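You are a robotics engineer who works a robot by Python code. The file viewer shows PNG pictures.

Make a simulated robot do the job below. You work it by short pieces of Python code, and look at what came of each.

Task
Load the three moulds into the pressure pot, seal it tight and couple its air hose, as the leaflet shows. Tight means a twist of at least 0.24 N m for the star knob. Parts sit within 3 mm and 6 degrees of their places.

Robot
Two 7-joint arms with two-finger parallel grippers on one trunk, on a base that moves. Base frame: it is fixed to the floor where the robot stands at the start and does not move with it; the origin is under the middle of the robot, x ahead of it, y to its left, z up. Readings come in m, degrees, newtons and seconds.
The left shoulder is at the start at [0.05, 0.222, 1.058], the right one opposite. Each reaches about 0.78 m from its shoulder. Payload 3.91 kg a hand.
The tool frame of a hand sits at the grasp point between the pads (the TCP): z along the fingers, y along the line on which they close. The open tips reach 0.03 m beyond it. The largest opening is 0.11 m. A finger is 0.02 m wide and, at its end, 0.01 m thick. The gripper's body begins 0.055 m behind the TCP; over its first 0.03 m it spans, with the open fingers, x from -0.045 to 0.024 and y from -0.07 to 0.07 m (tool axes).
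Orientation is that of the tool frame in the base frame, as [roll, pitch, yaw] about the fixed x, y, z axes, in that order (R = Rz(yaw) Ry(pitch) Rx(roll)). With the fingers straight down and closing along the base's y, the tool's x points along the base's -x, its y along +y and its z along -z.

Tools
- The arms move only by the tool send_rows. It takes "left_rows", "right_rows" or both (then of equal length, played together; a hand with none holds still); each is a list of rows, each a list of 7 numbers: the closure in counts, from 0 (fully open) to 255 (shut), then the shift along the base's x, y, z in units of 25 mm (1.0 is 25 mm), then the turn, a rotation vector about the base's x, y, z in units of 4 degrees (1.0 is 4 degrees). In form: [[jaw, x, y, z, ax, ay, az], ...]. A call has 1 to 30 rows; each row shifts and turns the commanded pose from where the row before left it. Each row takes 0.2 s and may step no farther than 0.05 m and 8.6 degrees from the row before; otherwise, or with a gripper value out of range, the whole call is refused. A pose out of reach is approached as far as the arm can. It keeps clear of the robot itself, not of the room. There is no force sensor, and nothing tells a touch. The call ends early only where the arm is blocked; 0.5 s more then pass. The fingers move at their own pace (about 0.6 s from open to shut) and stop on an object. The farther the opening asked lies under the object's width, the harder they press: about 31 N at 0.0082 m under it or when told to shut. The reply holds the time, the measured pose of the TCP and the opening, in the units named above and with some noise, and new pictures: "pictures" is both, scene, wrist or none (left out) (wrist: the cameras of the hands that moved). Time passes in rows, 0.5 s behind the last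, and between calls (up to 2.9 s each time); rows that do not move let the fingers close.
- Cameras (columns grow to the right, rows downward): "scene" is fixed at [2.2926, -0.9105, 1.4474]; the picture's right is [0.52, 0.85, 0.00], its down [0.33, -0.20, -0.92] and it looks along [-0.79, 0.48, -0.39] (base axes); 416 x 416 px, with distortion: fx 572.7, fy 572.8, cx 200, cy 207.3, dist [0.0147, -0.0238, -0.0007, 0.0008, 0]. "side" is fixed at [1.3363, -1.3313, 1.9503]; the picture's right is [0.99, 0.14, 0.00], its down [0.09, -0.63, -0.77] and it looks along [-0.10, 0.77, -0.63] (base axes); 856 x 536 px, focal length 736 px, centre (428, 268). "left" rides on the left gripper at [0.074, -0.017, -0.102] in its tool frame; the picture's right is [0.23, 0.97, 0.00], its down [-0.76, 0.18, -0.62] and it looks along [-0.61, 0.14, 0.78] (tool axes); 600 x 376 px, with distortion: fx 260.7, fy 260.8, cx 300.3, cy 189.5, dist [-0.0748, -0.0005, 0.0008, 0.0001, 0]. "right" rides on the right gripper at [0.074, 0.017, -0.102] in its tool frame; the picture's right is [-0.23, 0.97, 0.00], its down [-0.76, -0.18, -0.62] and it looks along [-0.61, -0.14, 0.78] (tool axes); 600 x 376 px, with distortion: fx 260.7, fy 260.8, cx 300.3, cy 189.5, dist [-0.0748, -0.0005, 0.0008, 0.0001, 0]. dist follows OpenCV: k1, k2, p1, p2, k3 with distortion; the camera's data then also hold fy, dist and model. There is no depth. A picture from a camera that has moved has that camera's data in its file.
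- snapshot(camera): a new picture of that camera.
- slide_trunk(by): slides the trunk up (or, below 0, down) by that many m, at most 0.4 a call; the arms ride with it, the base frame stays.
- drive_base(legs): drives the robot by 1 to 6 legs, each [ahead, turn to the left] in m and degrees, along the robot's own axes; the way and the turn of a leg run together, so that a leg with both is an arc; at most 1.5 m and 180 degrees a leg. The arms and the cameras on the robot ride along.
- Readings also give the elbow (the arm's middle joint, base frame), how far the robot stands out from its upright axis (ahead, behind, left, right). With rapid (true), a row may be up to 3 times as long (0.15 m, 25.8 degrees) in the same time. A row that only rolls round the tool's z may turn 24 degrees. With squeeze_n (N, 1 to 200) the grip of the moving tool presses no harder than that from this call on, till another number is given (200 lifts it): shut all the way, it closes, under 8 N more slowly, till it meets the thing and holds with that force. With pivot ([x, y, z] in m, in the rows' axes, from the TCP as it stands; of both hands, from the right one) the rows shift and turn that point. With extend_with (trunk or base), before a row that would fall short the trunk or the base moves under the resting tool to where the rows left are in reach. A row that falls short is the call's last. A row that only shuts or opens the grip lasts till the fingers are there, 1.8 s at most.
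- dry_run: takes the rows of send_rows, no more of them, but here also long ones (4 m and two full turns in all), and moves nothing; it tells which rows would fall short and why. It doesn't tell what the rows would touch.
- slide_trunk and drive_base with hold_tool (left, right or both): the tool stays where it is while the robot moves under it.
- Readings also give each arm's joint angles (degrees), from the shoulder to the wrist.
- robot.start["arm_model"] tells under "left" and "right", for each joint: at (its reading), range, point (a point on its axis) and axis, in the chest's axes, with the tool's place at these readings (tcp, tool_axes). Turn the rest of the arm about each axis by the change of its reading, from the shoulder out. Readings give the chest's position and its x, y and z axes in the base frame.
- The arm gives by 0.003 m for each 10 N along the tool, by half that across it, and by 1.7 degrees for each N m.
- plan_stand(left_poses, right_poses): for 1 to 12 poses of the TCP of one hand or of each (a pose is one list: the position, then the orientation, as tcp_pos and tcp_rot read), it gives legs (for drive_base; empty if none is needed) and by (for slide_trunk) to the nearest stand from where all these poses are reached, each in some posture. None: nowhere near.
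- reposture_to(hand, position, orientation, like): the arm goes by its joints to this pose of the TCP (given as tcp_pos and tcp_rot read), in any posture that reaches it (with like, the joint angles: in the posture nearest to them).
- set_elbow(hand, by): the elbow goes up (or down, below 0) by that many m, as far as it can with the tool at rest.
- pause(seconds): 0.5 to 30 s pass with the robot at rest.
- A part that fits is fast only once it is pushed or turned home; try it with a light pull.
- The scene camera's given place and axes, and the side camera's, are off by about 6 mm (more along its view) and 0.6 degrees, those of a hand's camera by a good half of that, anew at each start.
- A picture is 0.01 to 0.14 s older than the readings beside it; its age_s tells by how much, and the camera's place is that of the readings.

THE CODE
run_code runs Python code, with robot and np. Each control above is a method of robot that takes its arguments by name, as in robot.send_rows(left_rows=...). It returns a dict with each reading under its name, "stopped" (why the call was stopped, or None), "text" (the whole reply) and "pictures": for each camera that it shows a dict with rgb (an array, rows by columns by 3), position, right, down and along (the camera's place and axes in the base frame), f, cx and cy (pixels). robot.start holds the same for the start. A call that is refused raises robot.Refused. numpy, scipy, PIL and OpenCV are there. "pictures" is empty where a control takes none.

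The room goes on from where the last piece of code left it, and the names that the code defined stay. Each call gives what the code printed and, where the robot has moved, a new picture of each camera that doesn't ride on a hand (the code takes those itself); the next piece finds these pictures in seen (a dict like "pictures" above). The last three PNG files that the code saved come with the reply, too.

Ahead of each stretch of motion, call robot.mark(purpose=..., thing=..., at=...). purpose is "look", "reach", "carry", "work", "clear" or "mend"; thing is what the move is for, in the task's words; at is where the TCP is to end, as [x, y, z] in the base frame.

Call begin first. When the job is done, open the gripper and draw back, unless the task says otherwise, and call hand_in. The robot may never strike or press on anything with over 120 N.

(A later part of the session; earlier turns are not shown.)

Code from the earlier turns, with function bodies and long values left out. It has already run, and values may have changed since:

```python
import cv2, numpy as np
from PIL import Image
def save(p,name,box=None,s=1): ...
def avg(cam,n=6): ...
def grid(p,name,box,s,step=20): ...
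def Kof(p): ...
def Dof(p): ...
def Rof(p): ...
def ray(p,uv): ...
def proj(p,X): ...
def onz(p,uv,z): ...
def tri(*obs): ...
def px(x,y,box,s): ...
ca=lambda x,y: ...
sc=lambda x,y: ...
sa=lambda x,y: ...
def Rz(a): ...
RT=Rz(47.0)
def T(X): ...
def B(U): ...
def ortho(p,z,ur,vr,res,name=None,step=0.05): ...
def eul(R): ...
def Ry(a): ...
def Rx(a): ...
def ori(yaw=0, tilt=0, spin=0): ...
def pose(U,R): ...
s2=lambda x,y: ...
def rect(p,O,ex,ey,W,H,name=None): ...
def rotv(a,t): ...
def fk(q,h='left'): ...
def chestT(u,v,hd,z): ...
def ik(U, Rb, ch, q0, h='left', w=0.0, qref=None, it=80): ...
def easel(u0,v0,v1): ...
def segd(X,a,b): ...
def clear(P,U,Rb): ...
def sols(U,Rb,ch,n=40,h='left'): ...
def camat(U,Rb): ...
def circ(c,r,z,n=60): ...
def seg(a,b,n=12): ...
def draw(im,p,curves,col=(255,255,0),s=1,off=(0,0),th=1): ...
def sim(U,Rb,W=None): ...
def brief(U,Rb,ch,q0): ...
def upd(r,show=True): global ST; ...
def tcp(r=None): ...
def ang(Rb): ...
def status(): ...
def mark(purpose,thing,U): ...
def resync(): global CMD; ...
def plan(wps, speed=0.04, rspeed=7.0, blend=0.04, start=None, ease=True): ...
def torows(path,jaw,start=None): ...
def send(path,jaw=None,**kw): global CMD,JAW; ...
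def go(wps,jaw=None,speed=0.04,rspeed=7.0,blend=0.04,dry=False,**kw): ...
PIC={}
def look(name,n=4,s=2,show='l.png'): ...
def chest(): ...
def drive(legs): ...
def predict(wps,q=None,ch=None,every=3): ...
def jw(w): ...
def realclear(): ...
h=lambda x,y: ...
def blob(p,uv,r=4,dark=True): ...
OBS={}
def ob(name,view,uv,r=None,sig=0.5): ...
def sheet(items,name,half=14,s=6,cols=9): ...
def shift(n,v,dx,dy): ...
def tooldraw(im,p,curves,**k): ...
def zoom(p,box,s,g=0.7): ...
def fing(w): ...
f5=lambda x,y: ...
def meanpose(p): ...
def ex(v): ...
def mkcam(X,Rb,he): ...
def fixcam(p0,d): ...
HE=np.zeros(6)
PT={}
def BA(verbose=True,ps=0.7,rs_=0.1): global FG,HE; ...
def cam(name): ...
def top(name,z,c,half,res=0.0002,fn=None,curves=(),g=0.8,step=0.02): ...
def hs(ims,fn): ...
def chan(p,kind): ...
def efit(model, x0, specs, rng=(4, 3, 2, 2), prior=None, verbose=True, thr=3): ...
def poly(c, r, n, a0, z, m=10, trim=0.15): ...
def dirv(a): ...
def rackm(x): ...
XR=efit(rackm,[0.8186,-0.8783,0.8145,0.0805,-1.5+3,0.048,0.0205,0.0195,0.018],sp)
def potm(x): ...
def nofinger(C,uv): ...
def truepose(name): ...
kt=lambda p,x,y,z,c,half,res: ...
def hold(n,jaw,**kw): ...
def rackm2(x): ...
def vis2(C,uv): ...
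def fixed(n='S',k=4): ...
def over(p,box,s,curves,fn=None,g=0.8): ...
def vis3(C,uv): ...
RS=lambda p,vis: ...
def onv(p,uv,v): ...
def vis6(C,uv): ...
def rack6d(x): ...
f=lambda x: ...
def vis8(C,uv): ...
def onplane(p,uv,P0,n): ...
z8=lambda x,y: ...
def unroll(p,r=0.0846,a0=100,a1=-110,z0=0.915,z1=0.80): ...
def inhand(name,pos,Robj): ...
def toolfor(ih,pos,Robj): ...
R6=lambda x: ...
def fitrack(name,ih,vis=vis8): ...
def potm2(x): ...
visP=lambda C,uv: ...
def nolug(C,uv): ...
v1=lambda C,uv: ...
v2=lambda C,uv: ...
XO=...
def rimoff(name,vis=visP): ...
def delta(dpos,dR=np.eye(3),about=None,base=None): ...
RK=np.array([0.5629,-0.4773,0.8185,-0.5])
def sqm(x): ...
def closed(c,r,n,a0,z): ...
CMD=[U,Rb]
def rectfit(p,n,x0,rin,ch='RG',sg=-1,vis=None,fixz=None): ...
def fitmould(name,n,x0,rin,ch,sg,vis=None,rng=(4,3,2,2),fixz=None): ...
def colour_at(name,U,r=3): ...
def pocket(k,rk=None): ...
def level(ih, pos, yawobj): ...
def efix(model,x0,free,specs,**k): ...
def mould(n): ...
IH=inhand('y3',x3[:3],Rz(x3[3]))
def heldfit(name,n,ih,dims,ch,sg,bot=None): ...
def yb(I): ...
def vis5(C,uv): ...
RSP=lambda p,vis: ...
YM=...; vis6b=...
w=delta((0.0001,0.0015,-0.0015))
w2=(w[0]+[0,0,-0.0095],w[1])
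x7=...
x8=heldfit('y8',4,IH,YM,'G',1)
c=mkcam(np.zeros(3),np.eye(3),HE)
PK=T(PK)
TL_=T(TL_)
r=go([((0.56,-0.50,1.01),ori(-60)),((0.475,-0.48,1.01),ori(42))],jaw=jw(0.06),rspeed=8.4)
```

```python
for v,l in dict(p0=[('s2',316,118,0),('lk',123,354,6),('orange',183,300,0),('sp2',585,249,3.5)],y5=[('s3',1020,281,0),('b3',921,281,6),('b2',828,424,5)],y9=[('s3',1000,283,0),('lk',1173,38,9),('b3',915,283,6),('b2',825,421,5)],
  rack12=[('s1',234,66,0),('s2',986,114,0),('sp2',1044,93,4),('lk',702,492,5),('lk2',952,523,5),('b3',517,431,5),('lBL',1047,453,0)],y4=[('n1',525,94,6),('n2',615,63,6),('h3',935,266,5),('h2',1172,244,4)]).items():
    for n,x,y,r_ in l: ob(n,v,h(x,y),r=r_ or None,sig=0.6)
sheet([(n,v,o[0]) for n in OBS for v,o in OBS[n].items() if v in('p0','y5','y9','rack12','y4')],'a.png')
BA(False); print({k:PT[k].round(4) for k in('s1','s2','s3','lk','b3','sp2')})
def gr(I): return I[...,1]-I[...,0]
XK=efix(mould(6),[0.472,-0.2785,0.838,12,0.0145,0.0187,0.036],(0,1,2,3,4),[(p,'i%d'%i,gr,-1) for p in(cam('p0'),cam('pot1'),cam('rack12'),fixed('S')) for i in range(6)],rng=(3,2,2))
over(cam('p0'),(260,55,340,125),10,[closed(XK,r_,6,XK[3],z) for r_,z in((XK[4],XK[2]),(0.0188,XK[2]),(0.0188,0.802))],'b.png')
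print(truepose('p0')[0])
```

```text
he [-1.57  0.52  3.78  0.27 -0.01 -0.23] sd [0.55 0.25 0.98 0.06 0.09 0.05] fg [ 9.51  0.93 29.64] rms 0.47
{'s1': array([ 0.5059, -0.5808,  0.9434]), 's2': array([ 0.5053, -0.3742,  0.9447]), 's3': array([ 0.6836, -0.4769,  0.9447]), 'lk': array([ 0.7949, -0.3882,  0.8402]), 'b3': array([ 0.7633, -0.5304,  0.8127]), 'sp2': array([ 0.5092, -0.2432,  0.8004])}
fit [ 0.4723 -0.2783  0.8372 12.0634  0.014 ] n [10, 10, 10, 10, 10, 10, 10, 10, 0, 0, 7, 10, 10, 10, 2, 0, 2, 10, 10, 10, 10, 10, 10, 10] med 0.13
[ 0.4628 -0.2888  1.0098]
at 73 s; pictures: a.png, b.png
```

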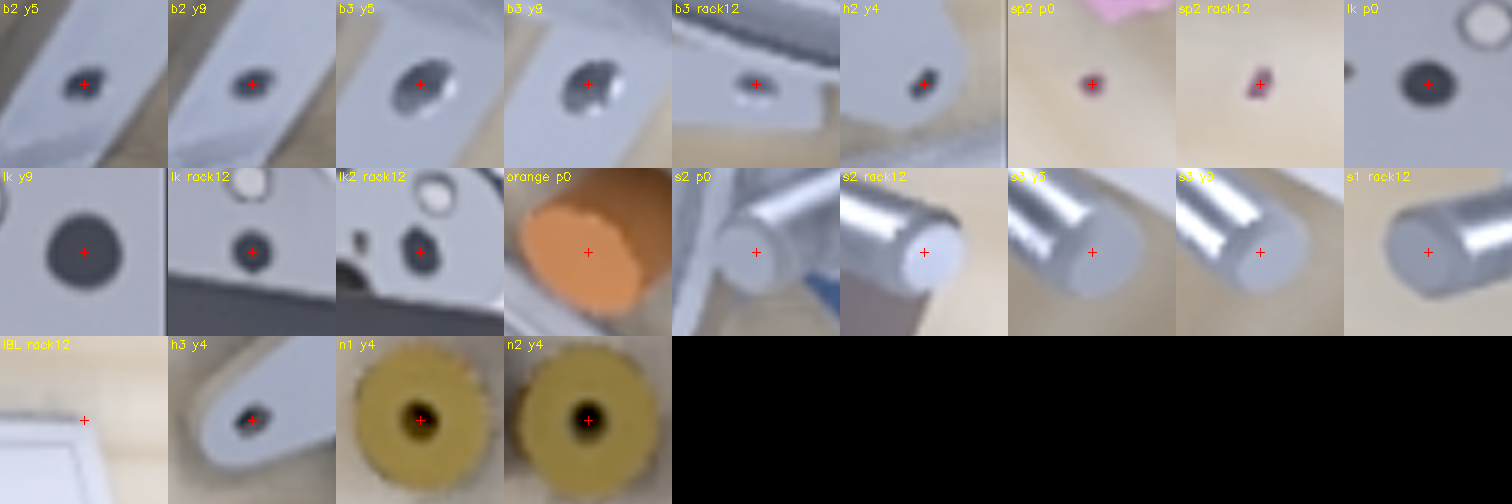

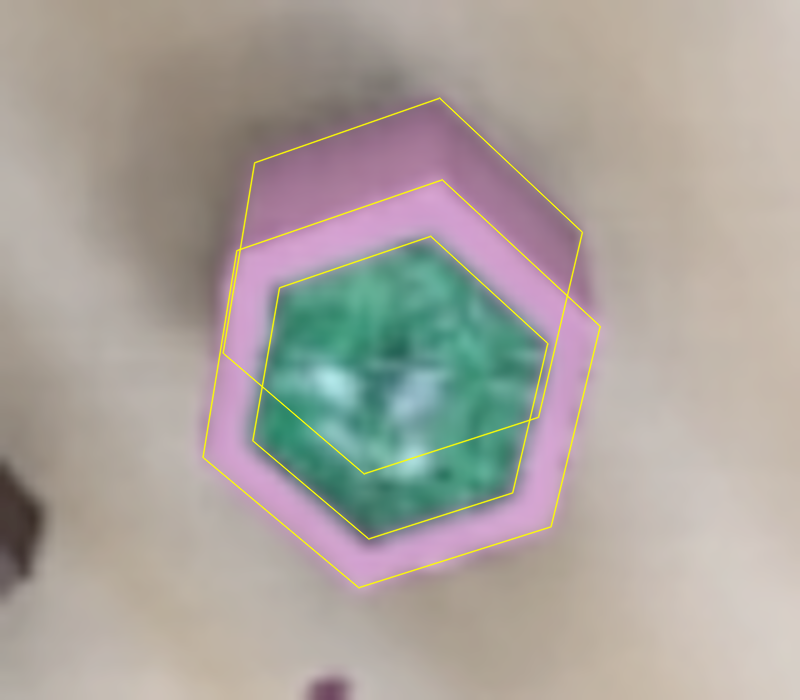

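```python
shift('s3','y5',-3,12);shift('s3','y9',4,10);shift('s2','rack12',8,4);shift('s2','p0',-8,6);shift('s1','rack12',-8,4)
BA(False); print({k:PT[k].round(4) for k in('s1','s2','s3')})
vY=lambda C,uv:v2(C,uv)&(uv[:,1]<195)
XO=efit(potm2,XO,[(cam('pot1'),'o','BR',-1,v1),(cam('pot2'),'o','BR',-1,v1),(cam('rack6'),'o','BR',-1,v2),(cam('rack12'),'o','BR',-1,v1),(cam('y9'),'o','BR',-1,lambda C,uv:v2(C,uv)&(uv[:,0]>115)),(cam('p0'),'o','BR',-1,v1),(cam('rack12'),'b','BR',-1,nofinger)])
vv=lambda C,uv:(uv[:,1]>8)&~((abs(uv[:,0]-300)<16)&(uv[:,1]>60))
RK=efit(rackm2,RK,RSP(cam('rack12'),vv)+RSP(cam('y5'),vis5))
XK=efix(mould(6),XK,(0,1,2,3,4),[(p,'i%d'%i,gr,-1) for p in(cam('p0'),cam('pot1'),cam('rack12')) for i in range(6)],rng=(2,2))
U,Rb=truepose('p0'); CMD=[U,Rb]
yaw=XK[3]+30; G=np.r_[XK[:2]-0.003*dirv(yaw),XK[2]+0.017]; print(G)
mark('reach','pink hexagonal mould',G)
r=go([(G+[0,0,0.07],ori(yaw)),(G,ori(yaw))],jaw=jw(0.054),speed=0.03)
look('p1',3,show=None); c=colour_at('p1',XK[:3]+[0.005,0.005,0]); print(c)
if c[1]>1.2*c[0]:
    mark('carry','pink hexagonal mould',(0.587,-0.439,0.865))
    r=hold(1,255)
look('p2',5)
```

```text
he [-1.54  0.54  3.79  0.27 -0.02 -0.22] sd [0.54 0.25 0.97 0.06 0.09 0.05] fg [ 9.51  0.93 29.66] rms 0.48
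{'s1': array([ 0.506 , -0.5808,  0.944 ]), 's2': array([ 0.5054, -0.3742,  0.9458]), 's3': array([ 0.6837, -0.4775,  0.9454])}
fit [ 0.565  -0.4773  0.9123  0.1028  0.9021] n [122, 161, 69, 71, 36, 44, 131] med 0.13
fit [ 0.5635 -0.4766  0.8174 -0.9685] n [86, 34, 10, 9, 10, 10, 10, 10, 10, 10, 10, 10, 41, 27, 1, 0, 0, 0, 6, 10, 8, 8, 8, 0] med 0.28
fit [ 0.4723 -0.2785  0.8376 11.9338  0.014 ] n [10, 10, 10, 10, 10, 10, 10, 10, 0, 0, 7, 10, 10, 10, 2, 0, 2, 10] med 0.12
[ 0.47   -0.2805  0.8546]
t 74.7 stopped None tcp [ 0.468  -0.28    0.8558] yaw,tu,tv [41.7  -0.08 -0.21] w 0.054 q [40.2, 78.8, -74.5, 120.8, -116.6, 66.7, -2.5] elb [ 0.64  -0.085  1.164]
   base [0.1322 0.0159] -89.5 chest [0.1315 0.014  1.2217]
   err mm [-2.1  0.5  1.2] rot [-0.21  0.08 -0.23]
    ["left joints allow a turn about the tool's z of: [170.0, -170.0]"]
   cam-derived tcp [ 0.4691 -0.2793  0.8548] [41.81  0.03 -0.06]
[ 78.1224 139.0816 124.898 ]
t 75.6 stopped None tcp [ 0.4683 -0.2802  0.8555] yaw,tu,tv [41.7  -0.08 -0.21] w 0.0369 q [40.2, 78.8, -74.4, 120.7, -116.6, 66.6, -2.6] elb [ 0.64  -0.085  1.164]
   base [0.1322 0.0159] -89.5 chest [0.1315 0.0141 1.2217]
   err mm [-1.7  0.3  0.9] rot [-0.21  0.08 -0.23]
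    ["left joints allow a turn about the tool's z of: [170.0, -170.0]"]
   cam-derived tcp [ 0.4694 -0.2795  0.8545] [41.82  0.04 -0.07]
at 76 s; pictures: scene, side, l.png
```

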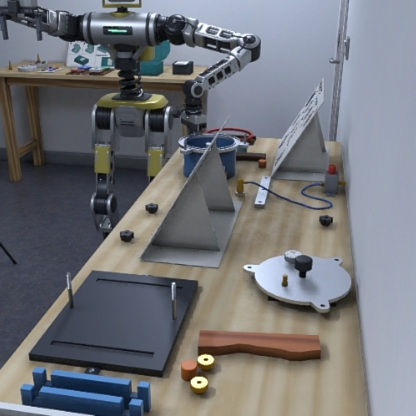

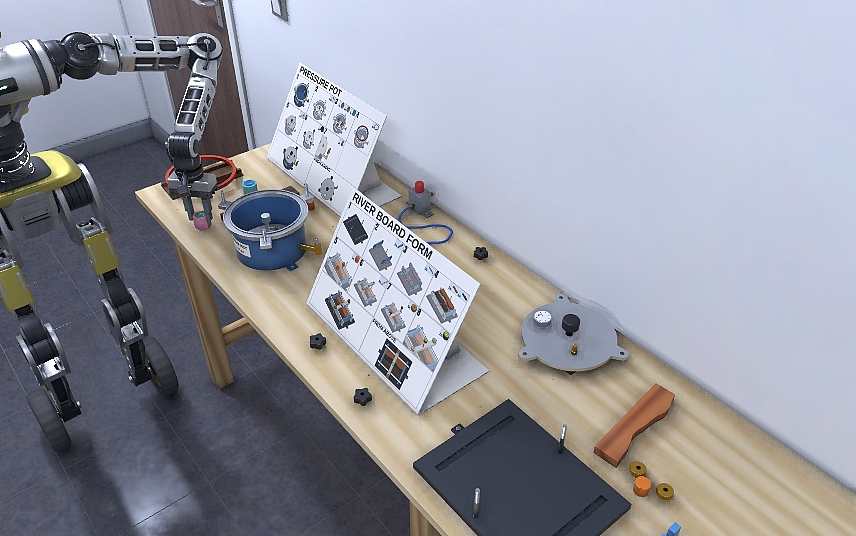

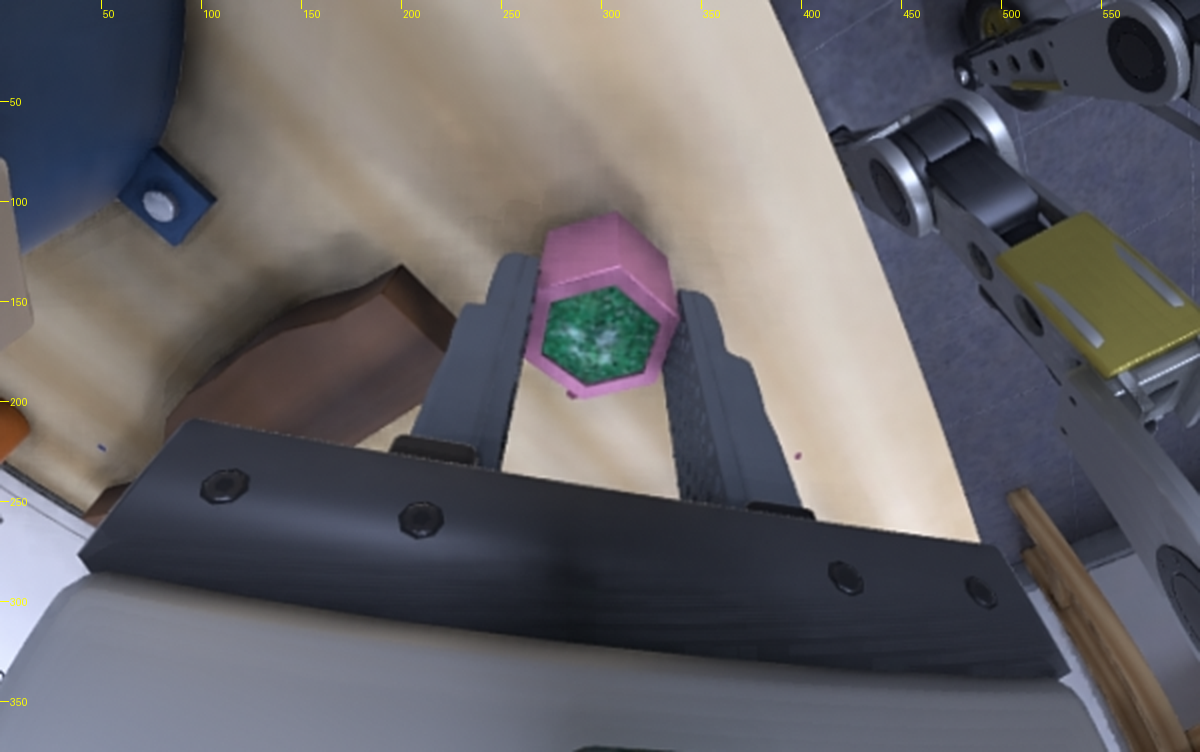

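```python
p=cam('p2'); xk=efix(mould(6),XK,(0,1,3,4),[(p,'i%d'%i,gr,-1) for i in range(6)],rng=(3,2,2))
def pk(I): return I[...,0]+I[...,2]-2*I[...,1]
xo=efix(mould(6),xk,(0,1,5),[(p,'b3',pk,-1),(p,'b4',pk,-1),(p,'o0',pk,-1),(p,'o1',pk,-1)],rng=(3,2,2)); print((xo-xk)*1000)
IH=inhand('p2',np.r_[(xk[:2]+xo[:2])/2,xk[2]],Rz(xk[3])); print(IH[0]*1000); KM=[xk[4],xo[5],0.036]
P=pocket('hex'); tg=level(IH,(*P,RK[2]+0.036+0.006),RK[3]+60); print(tg[0],ang(tg[1]))
mark('carry','pink hexagonal mould',tg[0]-[0,0,0.013])
r=go([((0.474,-0.283,0.99),ori(45)),((0.53,-0.36,1.03),ori(68)),((tg[0][0],tg[0][1],1.0),tg[1]),(tg[0]+[0,0,0.04],tg[1]),tg],blend=0.04,speed=0.035)
if r: look('p3',6)
```

```text
fit [ 0.4714 -0.2775 11.6996  0.0141] n [10, 10, 10, 10, 10, 10] med 0.19
fit [ 0.4715 -0.2775  0.0191] n [10, 10, 9, 10] med 0.12
[ 0.0939 -0.0054  0.      0.      0.      0.3919  0.    ]
[-3.5311  0.0462 17.3905]
[ 0.5881 -0.4391  0.8767] (np.float64(89.09161505633722), np.float64(-0.0), np.float64(-0.0))
t 79.6 stopped None tcp [ 0.587  -0.4384  0.8783] yaw,tu,tv [89.2  0.1  0.3] w 0.0369 q [51.1, 61.6, -62.5, 73.4, -104.8, 78.2, 7.7] elb [ 0.608 -0.16   1.134]
   base [0.1322 0.0159] -89.5 chest [0.1315 0.0143 1.224 ]
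   err mm [-1.   0.7  1.6] rot [ 0.3  -0.1   0.11]
    ["left joints allow a turn about the tool's z of: [180.0, -160.0]"]
   cam-derived tcp [ 0.5866 -0.4388  0.8783] [89.26 -0.06  0.28]
at 80 s; pictures: scene, side, l.png
```

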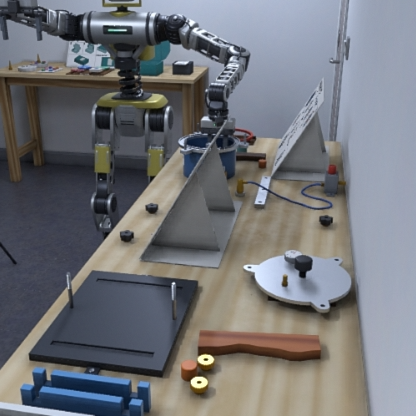

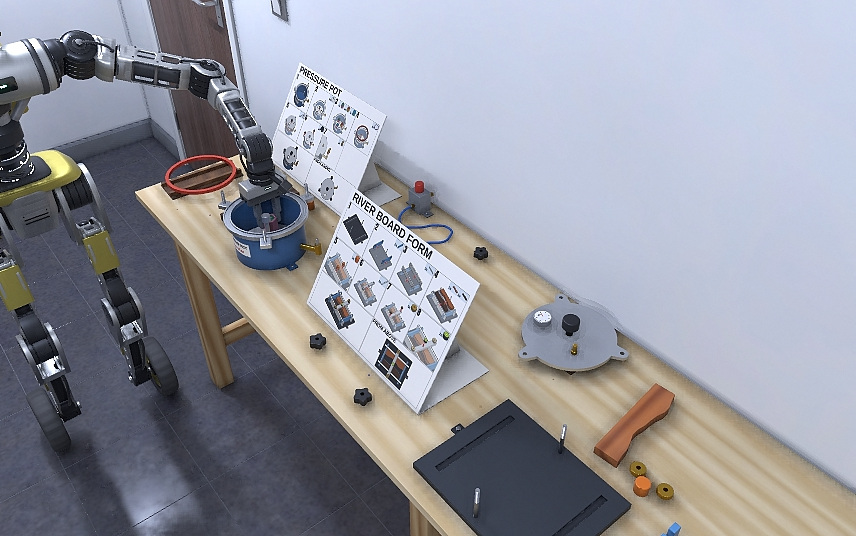

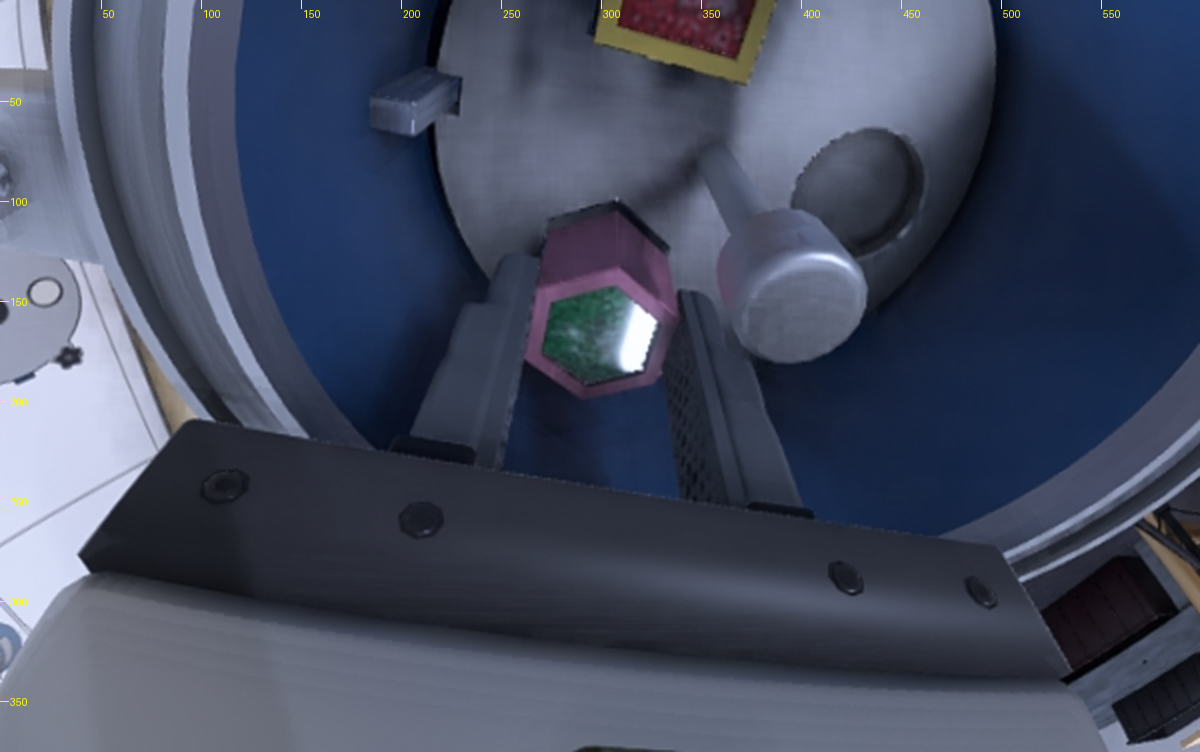

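```python
p=cam('p3'); U,Rb=truepose('p3'); Rt=RT.T@Rb; pm=U+Rt@IH[0]; Ro=Rt@IH[1]; ym_=np.degrees(np.arctan2(Ro[1,0],Ro[0,0]))
def visp(C,uv): return ~((uv[:,0]>235)&(uv[:,0]<440)&(uv[:,1]>126))&~(np.hypot(uv[:,0]-396,uv[:,1]-138)<42)&~((uv[:,0]<235)&(abs(uv[:,1]-48)<20))
xr=efix(rackm2,RK,(0,1,2,3),[(p,'o','gray',-1,visp),(p,'r','gray',0,visp),(p,'h4','gray',1),(p,'h5','gray',1)],rng=(3,2,2))
print('mould-pocket',(pm[:2]-pocket('hex',xr))*1000,ym_-60-xr[3],'bottom over plate',pm[2]-0.036-xr[2])
xh=efix(rackm2,xr,(0,1),[(p,'h4','gray',1),(p,'h5','gray',1)],rng=(2,2)); print('by near edges',(pm[:2]-pocket('hex',xh))*1000)
hs([over(p,(200,0,510,230),3,list(rackm2(xr).values()),g=0.6),over(p,(255,80,355,172),7.5,[closed(pocket('hex',xr),XR[7],6,xr[3],xr[2]),closed(pm,KM[1],6,ym_,pm[2]-0.036)],g=0.5)],'a.png')
```

```text
fit [ 0.5623 -0.4766  0.8184 -1.1231] n [34, 28, 10, 10] med 0.26
mould-pocket [-0.1869  0.6795] 0.2936219934164592 bottom over plate 0.006492186556967927
fit [ 0.5621 -0.4767] n [10, 10] med 0.12
by near edges [-0.0178  0.7432]
at 80 s; pictures: a.png
```

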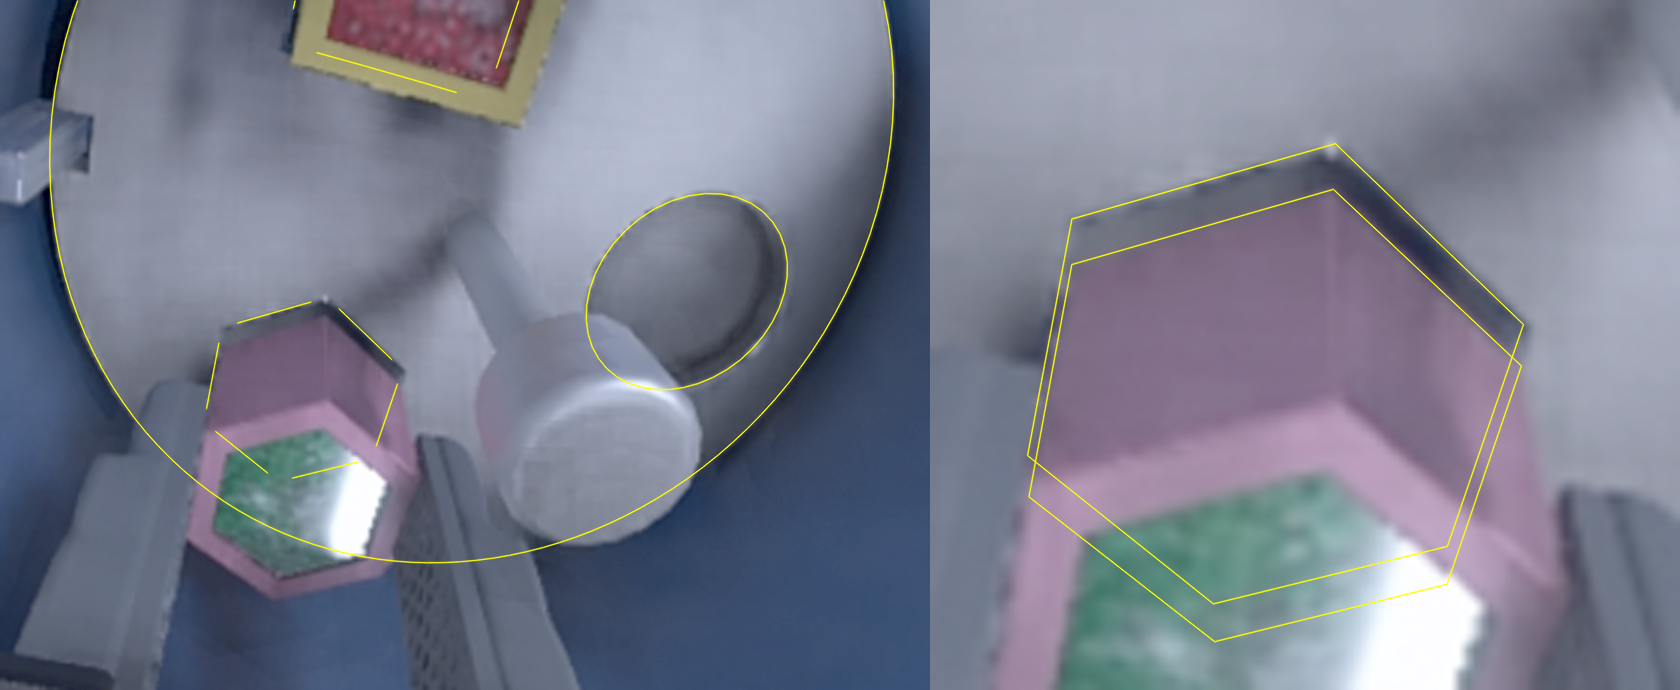

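```python
w=delta((0.0001,-0.0007,-0.003),Rz(-0.2)); w2=(w[0]+[0,0,-0.010],w[1])
r=go([w,w2],speed=0.004,blend=0.001)
if r:
    look('p4',6,show=None); p=cam('p4'); U,Rb=truepose('p4'); Rt=RT.T@Rb; pm=U+Rt@IH[0]; Ro=Rt@IH[1]; ym_=np.degrees(np.arctan2(Ro[1,0],Ro[0,0]))
    def visp2(C,uv): return ~((uv[:,0]>235)&(uv[:,0]<470)&(uv[:,1]>126))&~((uv[:,0]<235)&(abs(uv[:,1]-52)<22))
    xr=efix(rackm2,xr,(0,1,2,3),[(p,'o','gray',-1,visp2),(p,'r','gray',0,visp2)],rng=(3,2,2)); print((pm[:2]-pocket('hex',xr))*1000,'bottom over plate',pm[2]-0.036-xr[2])
    hs([over(p,(200,0,510,230),3,list(rackm2(xr).values()),g=0.6),over(p,(255,80,355,172),7.5,[closed(pm,KM[0],6,ym_,pm[2])],g=0.5)],'a.png')
```

```text
t 80.7 stopped None tcp [ 0.5857 -0.439   0.8717] yaw,tu,tv [88.8  0.2  0.1] w 0.0369 q [50.7, 60.7, -62.7, 71.9, -105.2, 77.3, 6.8] elb [ 0.605 -0.163  1.13 ]
   base [0.1322 0.0159] -89.5 chest [0.1303 0.0157 1.2243]
   err mm [-2.4  0.8  8. ] rot [ 0.1  -0.2  -0.09]
    ["left joints allow a turn about the tool's z of: [180.0, -160.0]"]
   cam-derived tcp [ 0.5874 -0.439   0.8705] [88.89  0.01  0.06]
fit [ 0.5621 -0.4759  0.8178 -1.3757] n [30, 28] med 0.29
[-0.4366 -0.3443] bottom over plate -6.800742918477987e-05
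at 81 s; pictures: scene, side, a.png
```

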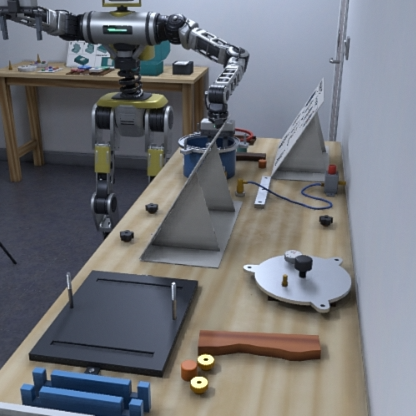

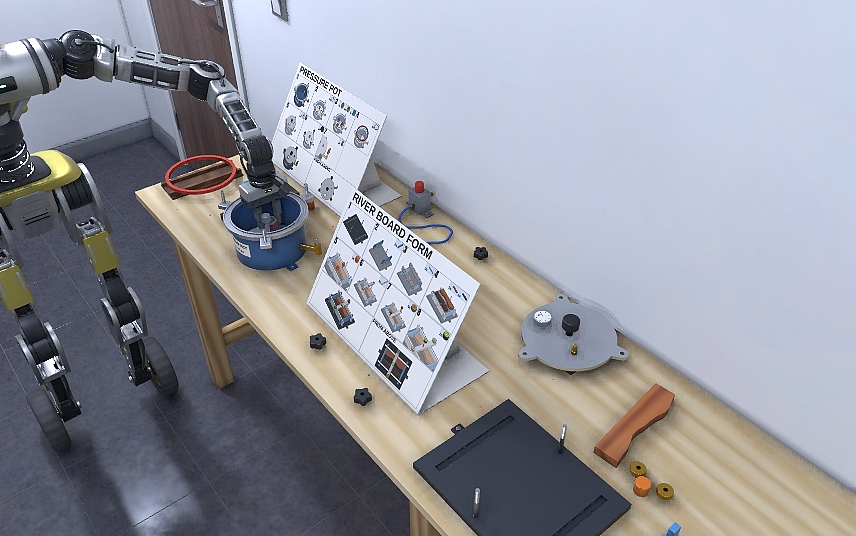

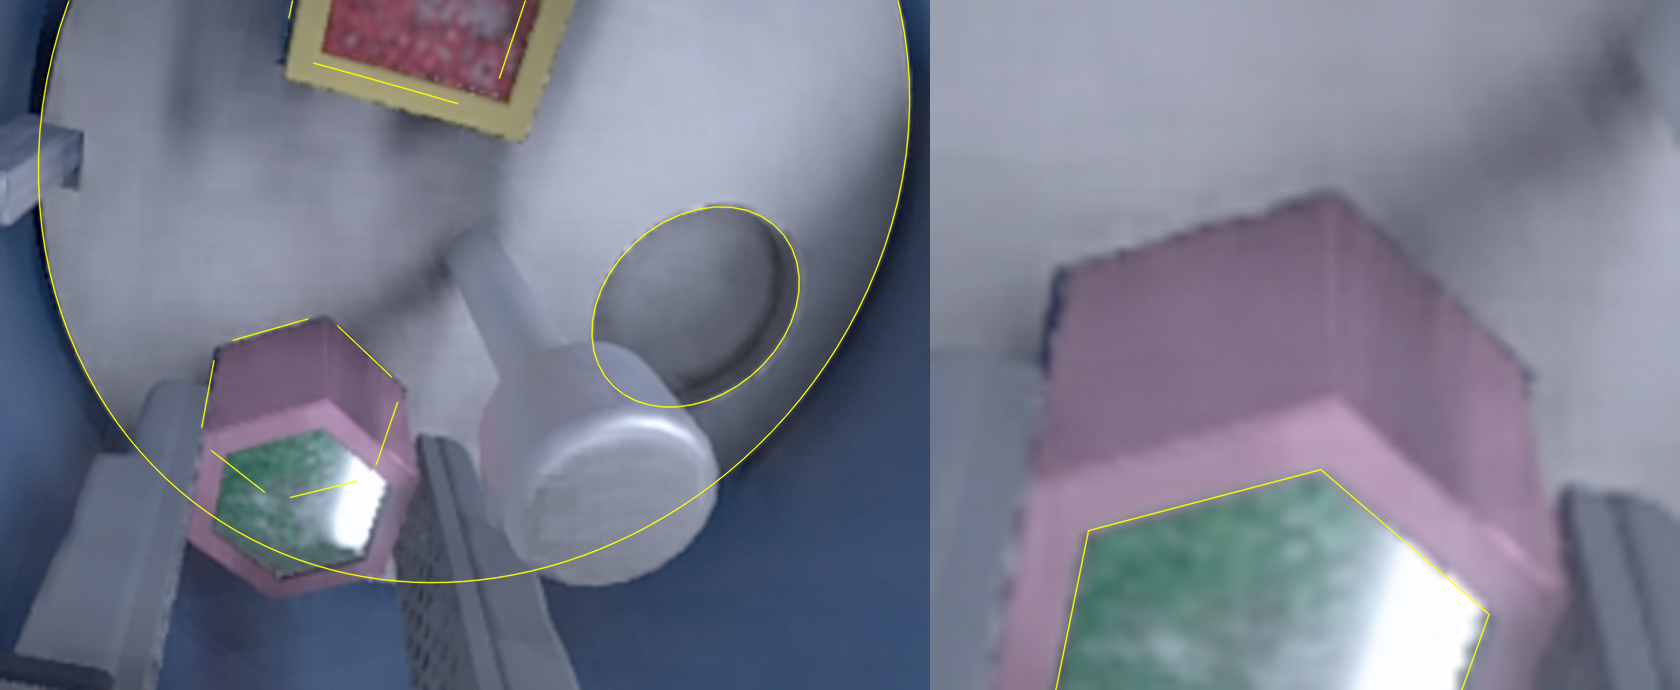

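```python
mark('mend','pink hexagonal mould',CMD[0]+[0,0,0.0075])
w=delta((0.0,0.0,0.0065)); w2=delta((0.00045,0.00035,0.0075))
r=send([w,w2])
def pinkcheck(name):
    p=cam(name); U,Rb=truepose(name); Rt=RT.T@Rb; pm=U+Rt@IH[0]; Ro=Rt@IH[1]; ym_=np.degrees(np.arctan2(Ro[1,0],Ro[0,0]))
    x=efix(rackm2,xr,(0,1,2,3),[(p,'o','gray',-1,visp2),(p,'r','gray',0,visp2)],rng=(3,2,2)); print((pm[:2]-pocket('hex',x))*1000,ym_-60-x[3],'bottom over plate',pm[2]-0.036-x[2]); return x,pm,ym_
look('p5',10,show=None); x,pm,ym_=pinkcheck('p5')
Image.fromarray(np.vstack([zoom(PIC[n],(262,92,346,138),16,0.5) for n in('p4','p5')])).save('a.png')
```

```text
t 81.3 stopped None tcp [ 0.5857 -0.439   0.8718] yaw,tu,tv [88.7   0.01  0.3 ] w 0.0369 q [50.8, 60.9, -62.7, 72.3, -105.0, 77.5, 6.8] elb [ 0.61  -0.158  1.131]
   base [0.1322 0.0158] -89.5 chest [0.1329 0.0138 1.2249]
   err mm [-2.9  0.5  0.6] rot [ 0.3  -0.01 -0.19]
    ["left joints allow a turn about the tool's z of: [180.0, -160.0]"]
   cam-derived tcp [ 0.5869 -0.4393  0.8706] [88.81 -0.    0.34]
fit [ 0.5619 -0.4762  0.8178 -1.469 ] n [30, 28] med 0.31
[-0.5824 -0.1173] 0.16222933150826124 bottom over plate 1.742848146557563e-05
at 81 s; pictures: scene, side, a.png
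```

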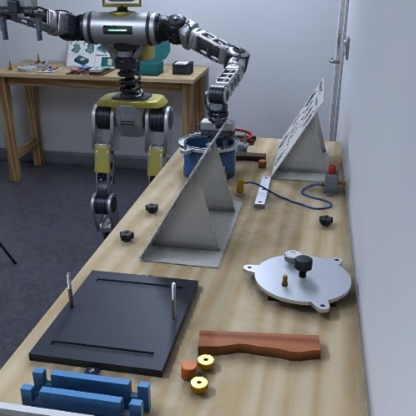

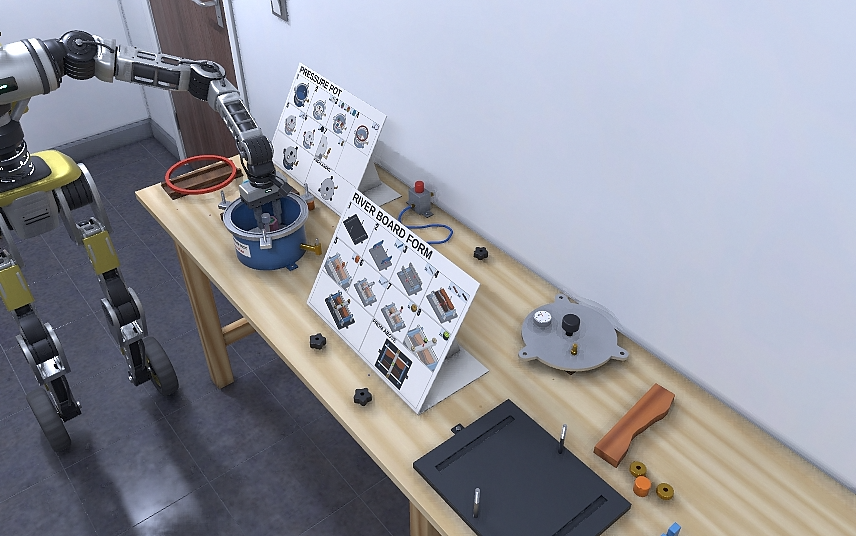

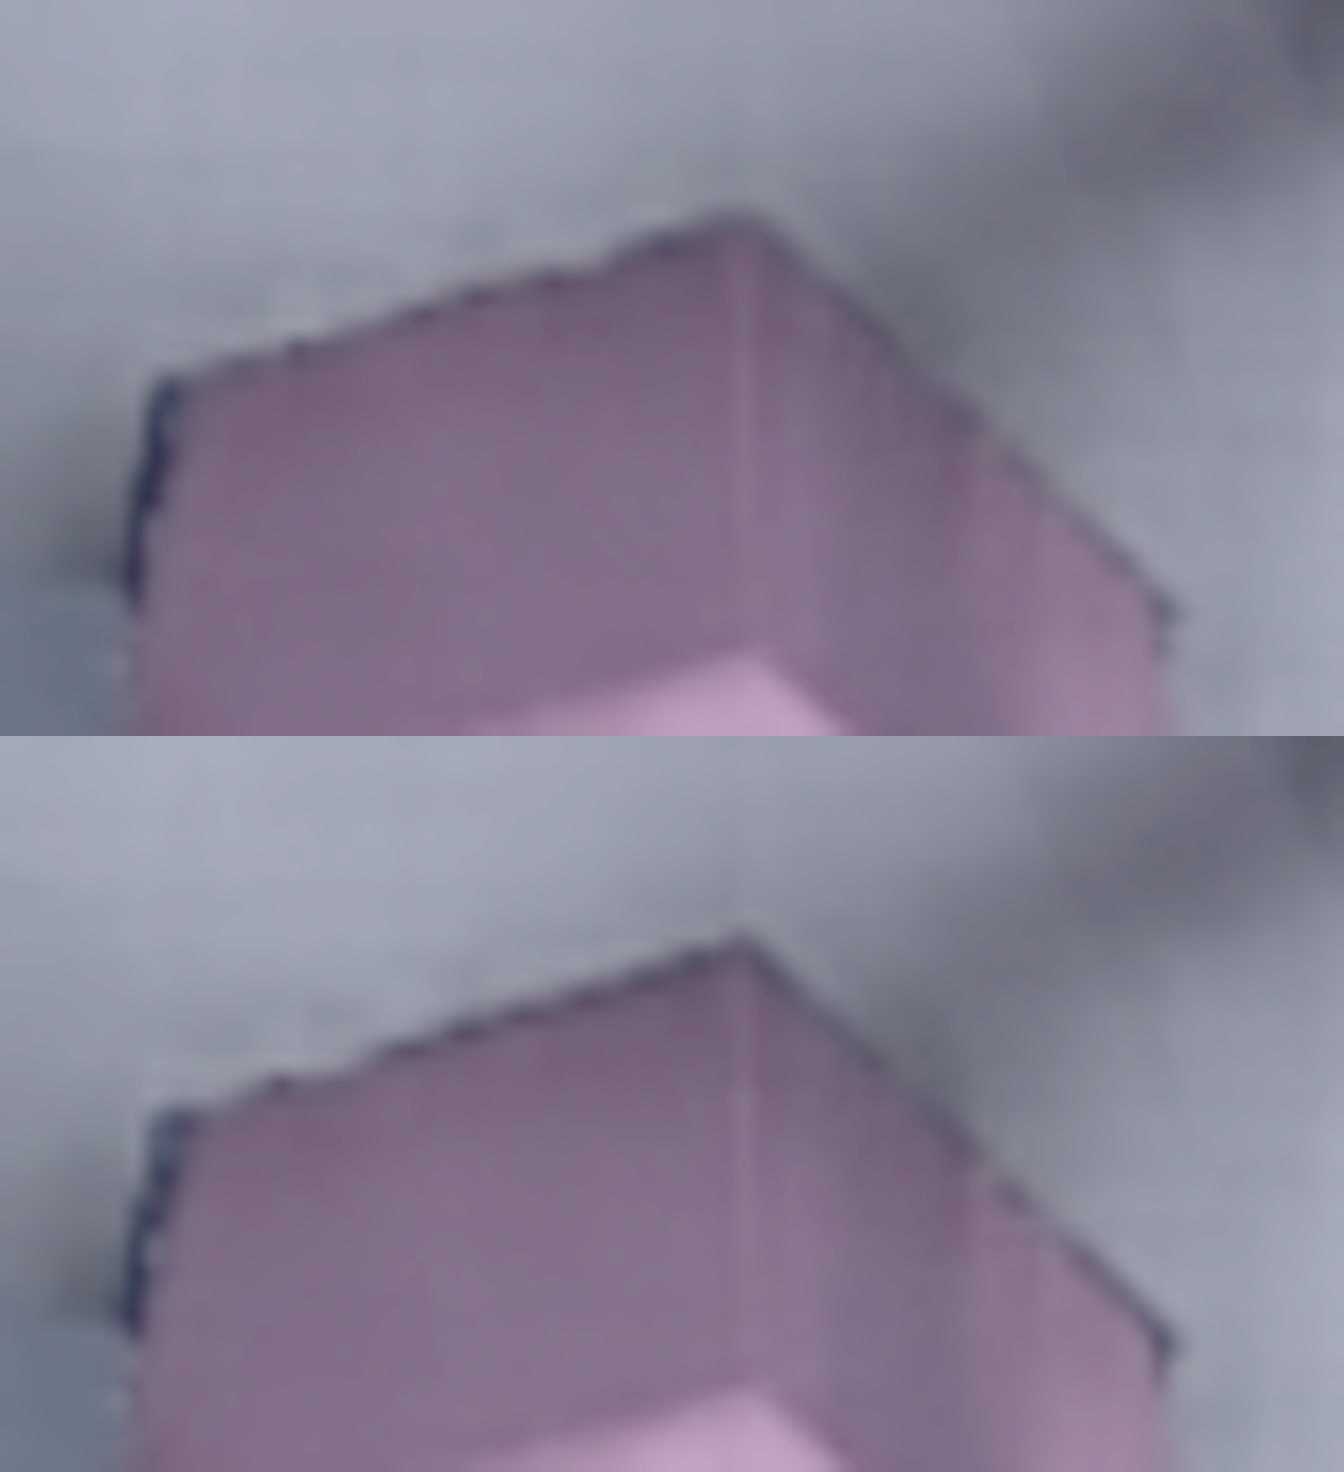

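```python
mark('carry','pink hexagonal mould',CMD[0]+[0,0,-0.007])
w=delta((0.0006,0.0001,0.0007)); w2=delta((0.0006,0.0001,-0.0012)); w3=delta((0.0006,0.0001,-0.003))
r=send([w,w2,w3])
look('p6',8,show=None); x,pm,ym_=pinkcheck('p6')
Image.fromarray(np.vstack([zoom(PIC[n],(262,92,346,138),12,0.5) for n in('p6',)])).save('a.png')
```

```text
t 82.1 stopped None tcp [ 0.5877 -0.4395  0.8722] yaw,tu,tv [88.8  0.   0.2] w 0.0369 q [50.8, 60.9, -62.6, 72.1, -105.0, 77.4, 6.6] elb [ 0.608 -0.166  1.133]
   base [0.1322 0.0159] -89.5 chest [0.1313 0.0144 1.2241]
   err mm [-1.5 -0.1  4. ] rot [ 0.2  -0.   -0.09]
    ["left joints allow a turn about the tool's z of: [180.0, -160.0]"]
   cam-derived tcp [ 0.59   -0.4386  0.8719] [88.81 -0.    0.29]
fit [ 0.5628 -0.4759  0.8181 -1.3079] n [29, 28] med 0.25
[ 1.1503 -0.367 ] 0.05185239627834792 bottom over plate 0.0006035689740612193
at 82 s; pictures: scene, side, a.png
```

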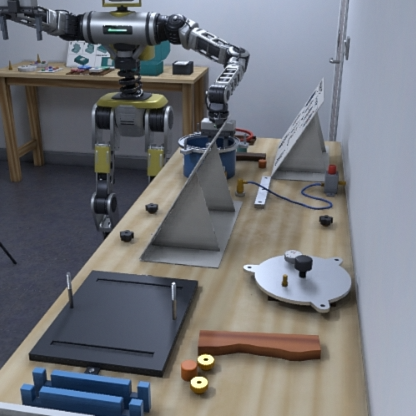

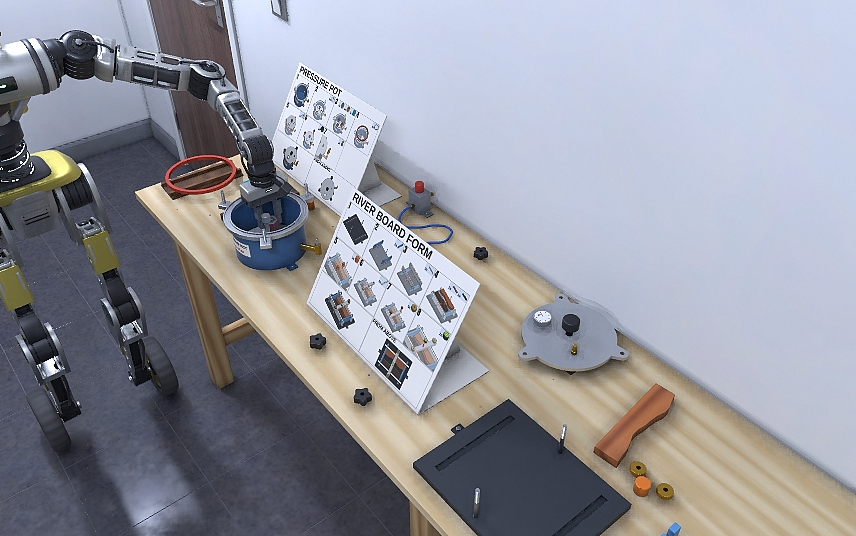

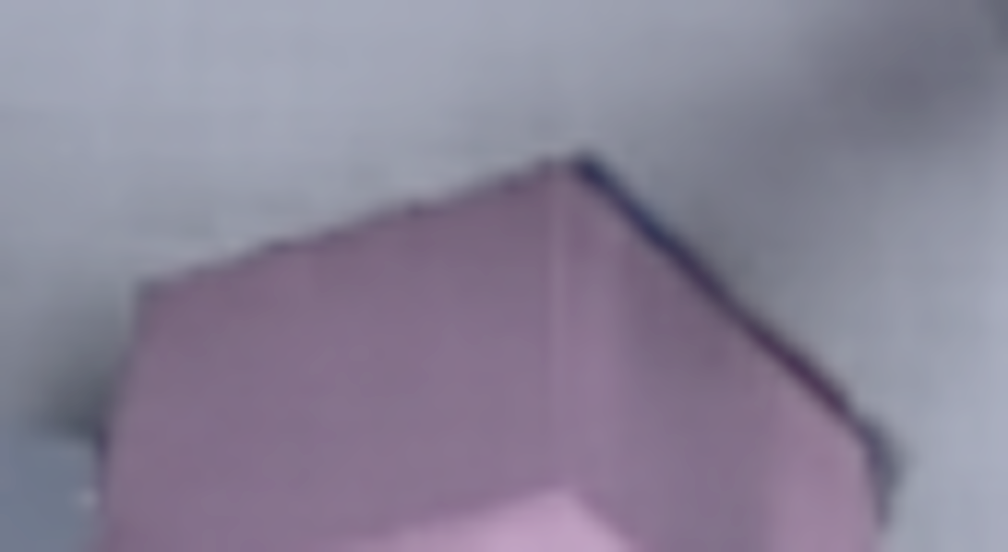

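```python
r=send([delta((-0.0004,0.0002,0.0012)),delta((-0.0009,0.0004,0.0012)),delta((-0.0014,0.0005,0.0012)),delta((-0.0017,0.0005,0.001))])
look('p7',8,show=None); x,pm,ym_=pinkcheck('p7')
Image.fromarray(np.vstack([zoom(PIC[n],(262,92,346,138),12,0.5) for n in('p7',)])).save('a.png')
```

```text
t 83.0 stopped None tcp [ 0.5874 -0.4378  0.8693] yaw,tu,tv [88.8   0.01  0.3 ] w 0.0369 q [50.5, 61.1, -62.7, 72.6, -105.0, 77.2, 7.0] elb [ 0.606 -0.16   1.131]
   base [0.1322 0.0158] -89.5 chest [0.1325 0.015  1.2251]
   err mm [-0.1  1.   0.1] rot [ 0.3  -0.01 -0.09]
    ["left joints allow a turn about the tool's z of: [180.0, -160.0]"]
   cam-derived tcp [ 0.5881 -0.4395  0.8698] [88.78 -0.01  0.36]
fit [ 0.5634 -0.4769  0.8176 -1.2973] n [29, 28] med 0.23
[-0.5065  0.9668] 0.024802216756757867 bottom over plate -0.0013981126407530686
at 83 s; pictures: scene, side, a.png
```

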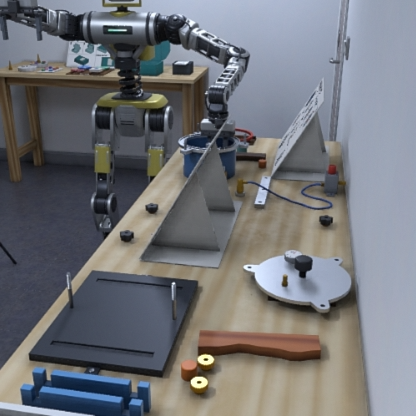

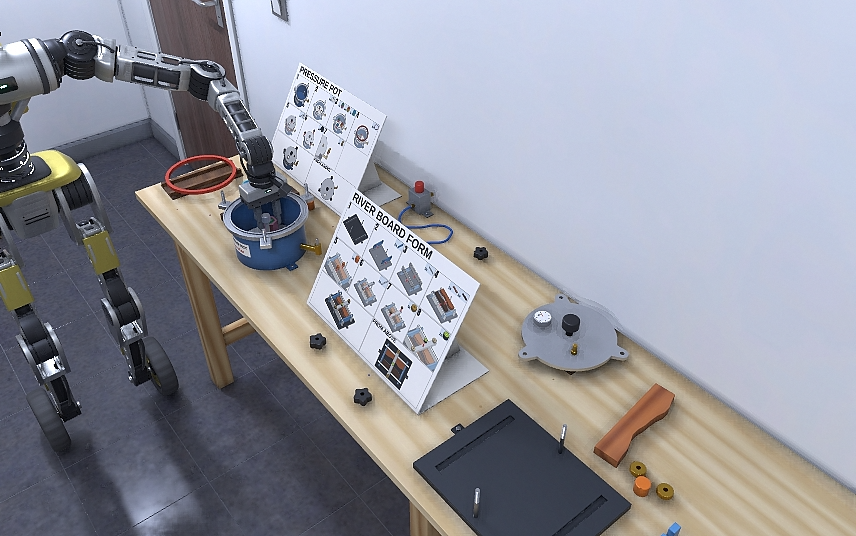

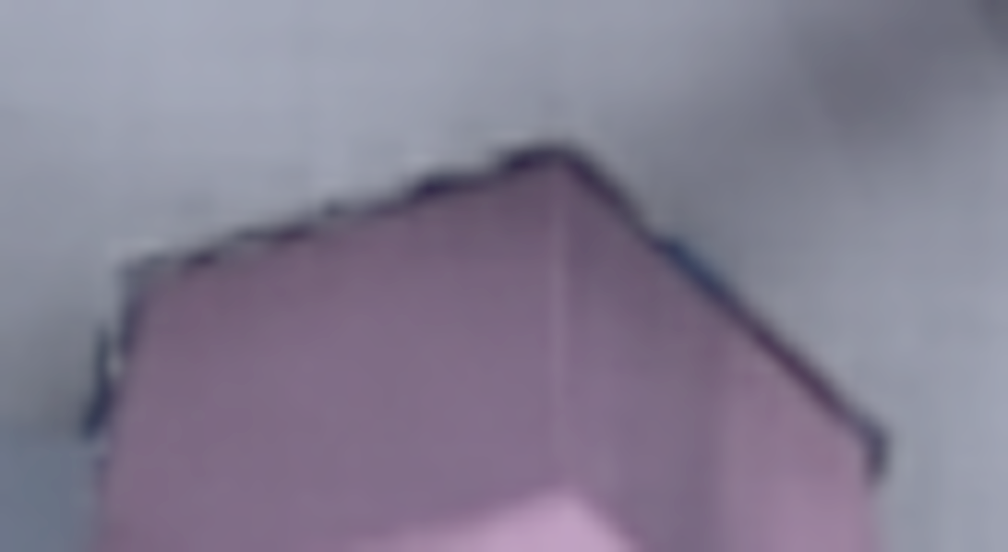

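```python
r=go([delta((0.0002,-0.0003,-0.0052))],speed=0.002)
look('p8',6,show=None); x,pm,ym_=pinkcheck('p8')
Image.fromarray(np.vstack([zoom(PIC[n],(200,0,510,230),4,0.6) for n in('p8',)])).save('a.png')
```

```text
t 84.2 stopped None tcp [ 0.5864 -0.44    0.8642] yaw,tu,tv [88.7   0.11  0.3 ] w 0.0369 q [50.2, 60.5, -62.8, 71.8, -105.2, 76.6, 6.7] elb [ 0.607 -0.163  1.126]
   base [0.1322 0.0159] -89.5 chest [0.1324 0.015  1.2251]
   err mm [-1.3 -0.8  0.2] rot [ 0.3  -0.11 -0.19]
    ["left joints allow a turn about the tool's z of: [180.0, -160.0]"]
   cam-derived tcp [ 0.5875 -0.4395  0.864 ] [88.92  0.04  0.24]
fit [ 0.563  -0.4771  0.8171 -1.0821] n [31, 28] med 0.26
[-0.7065  0.0426] -0.16896249353429726 bottom over plate -0.006367658747500893
at 84 s; pictures: scene, side, a.png
```

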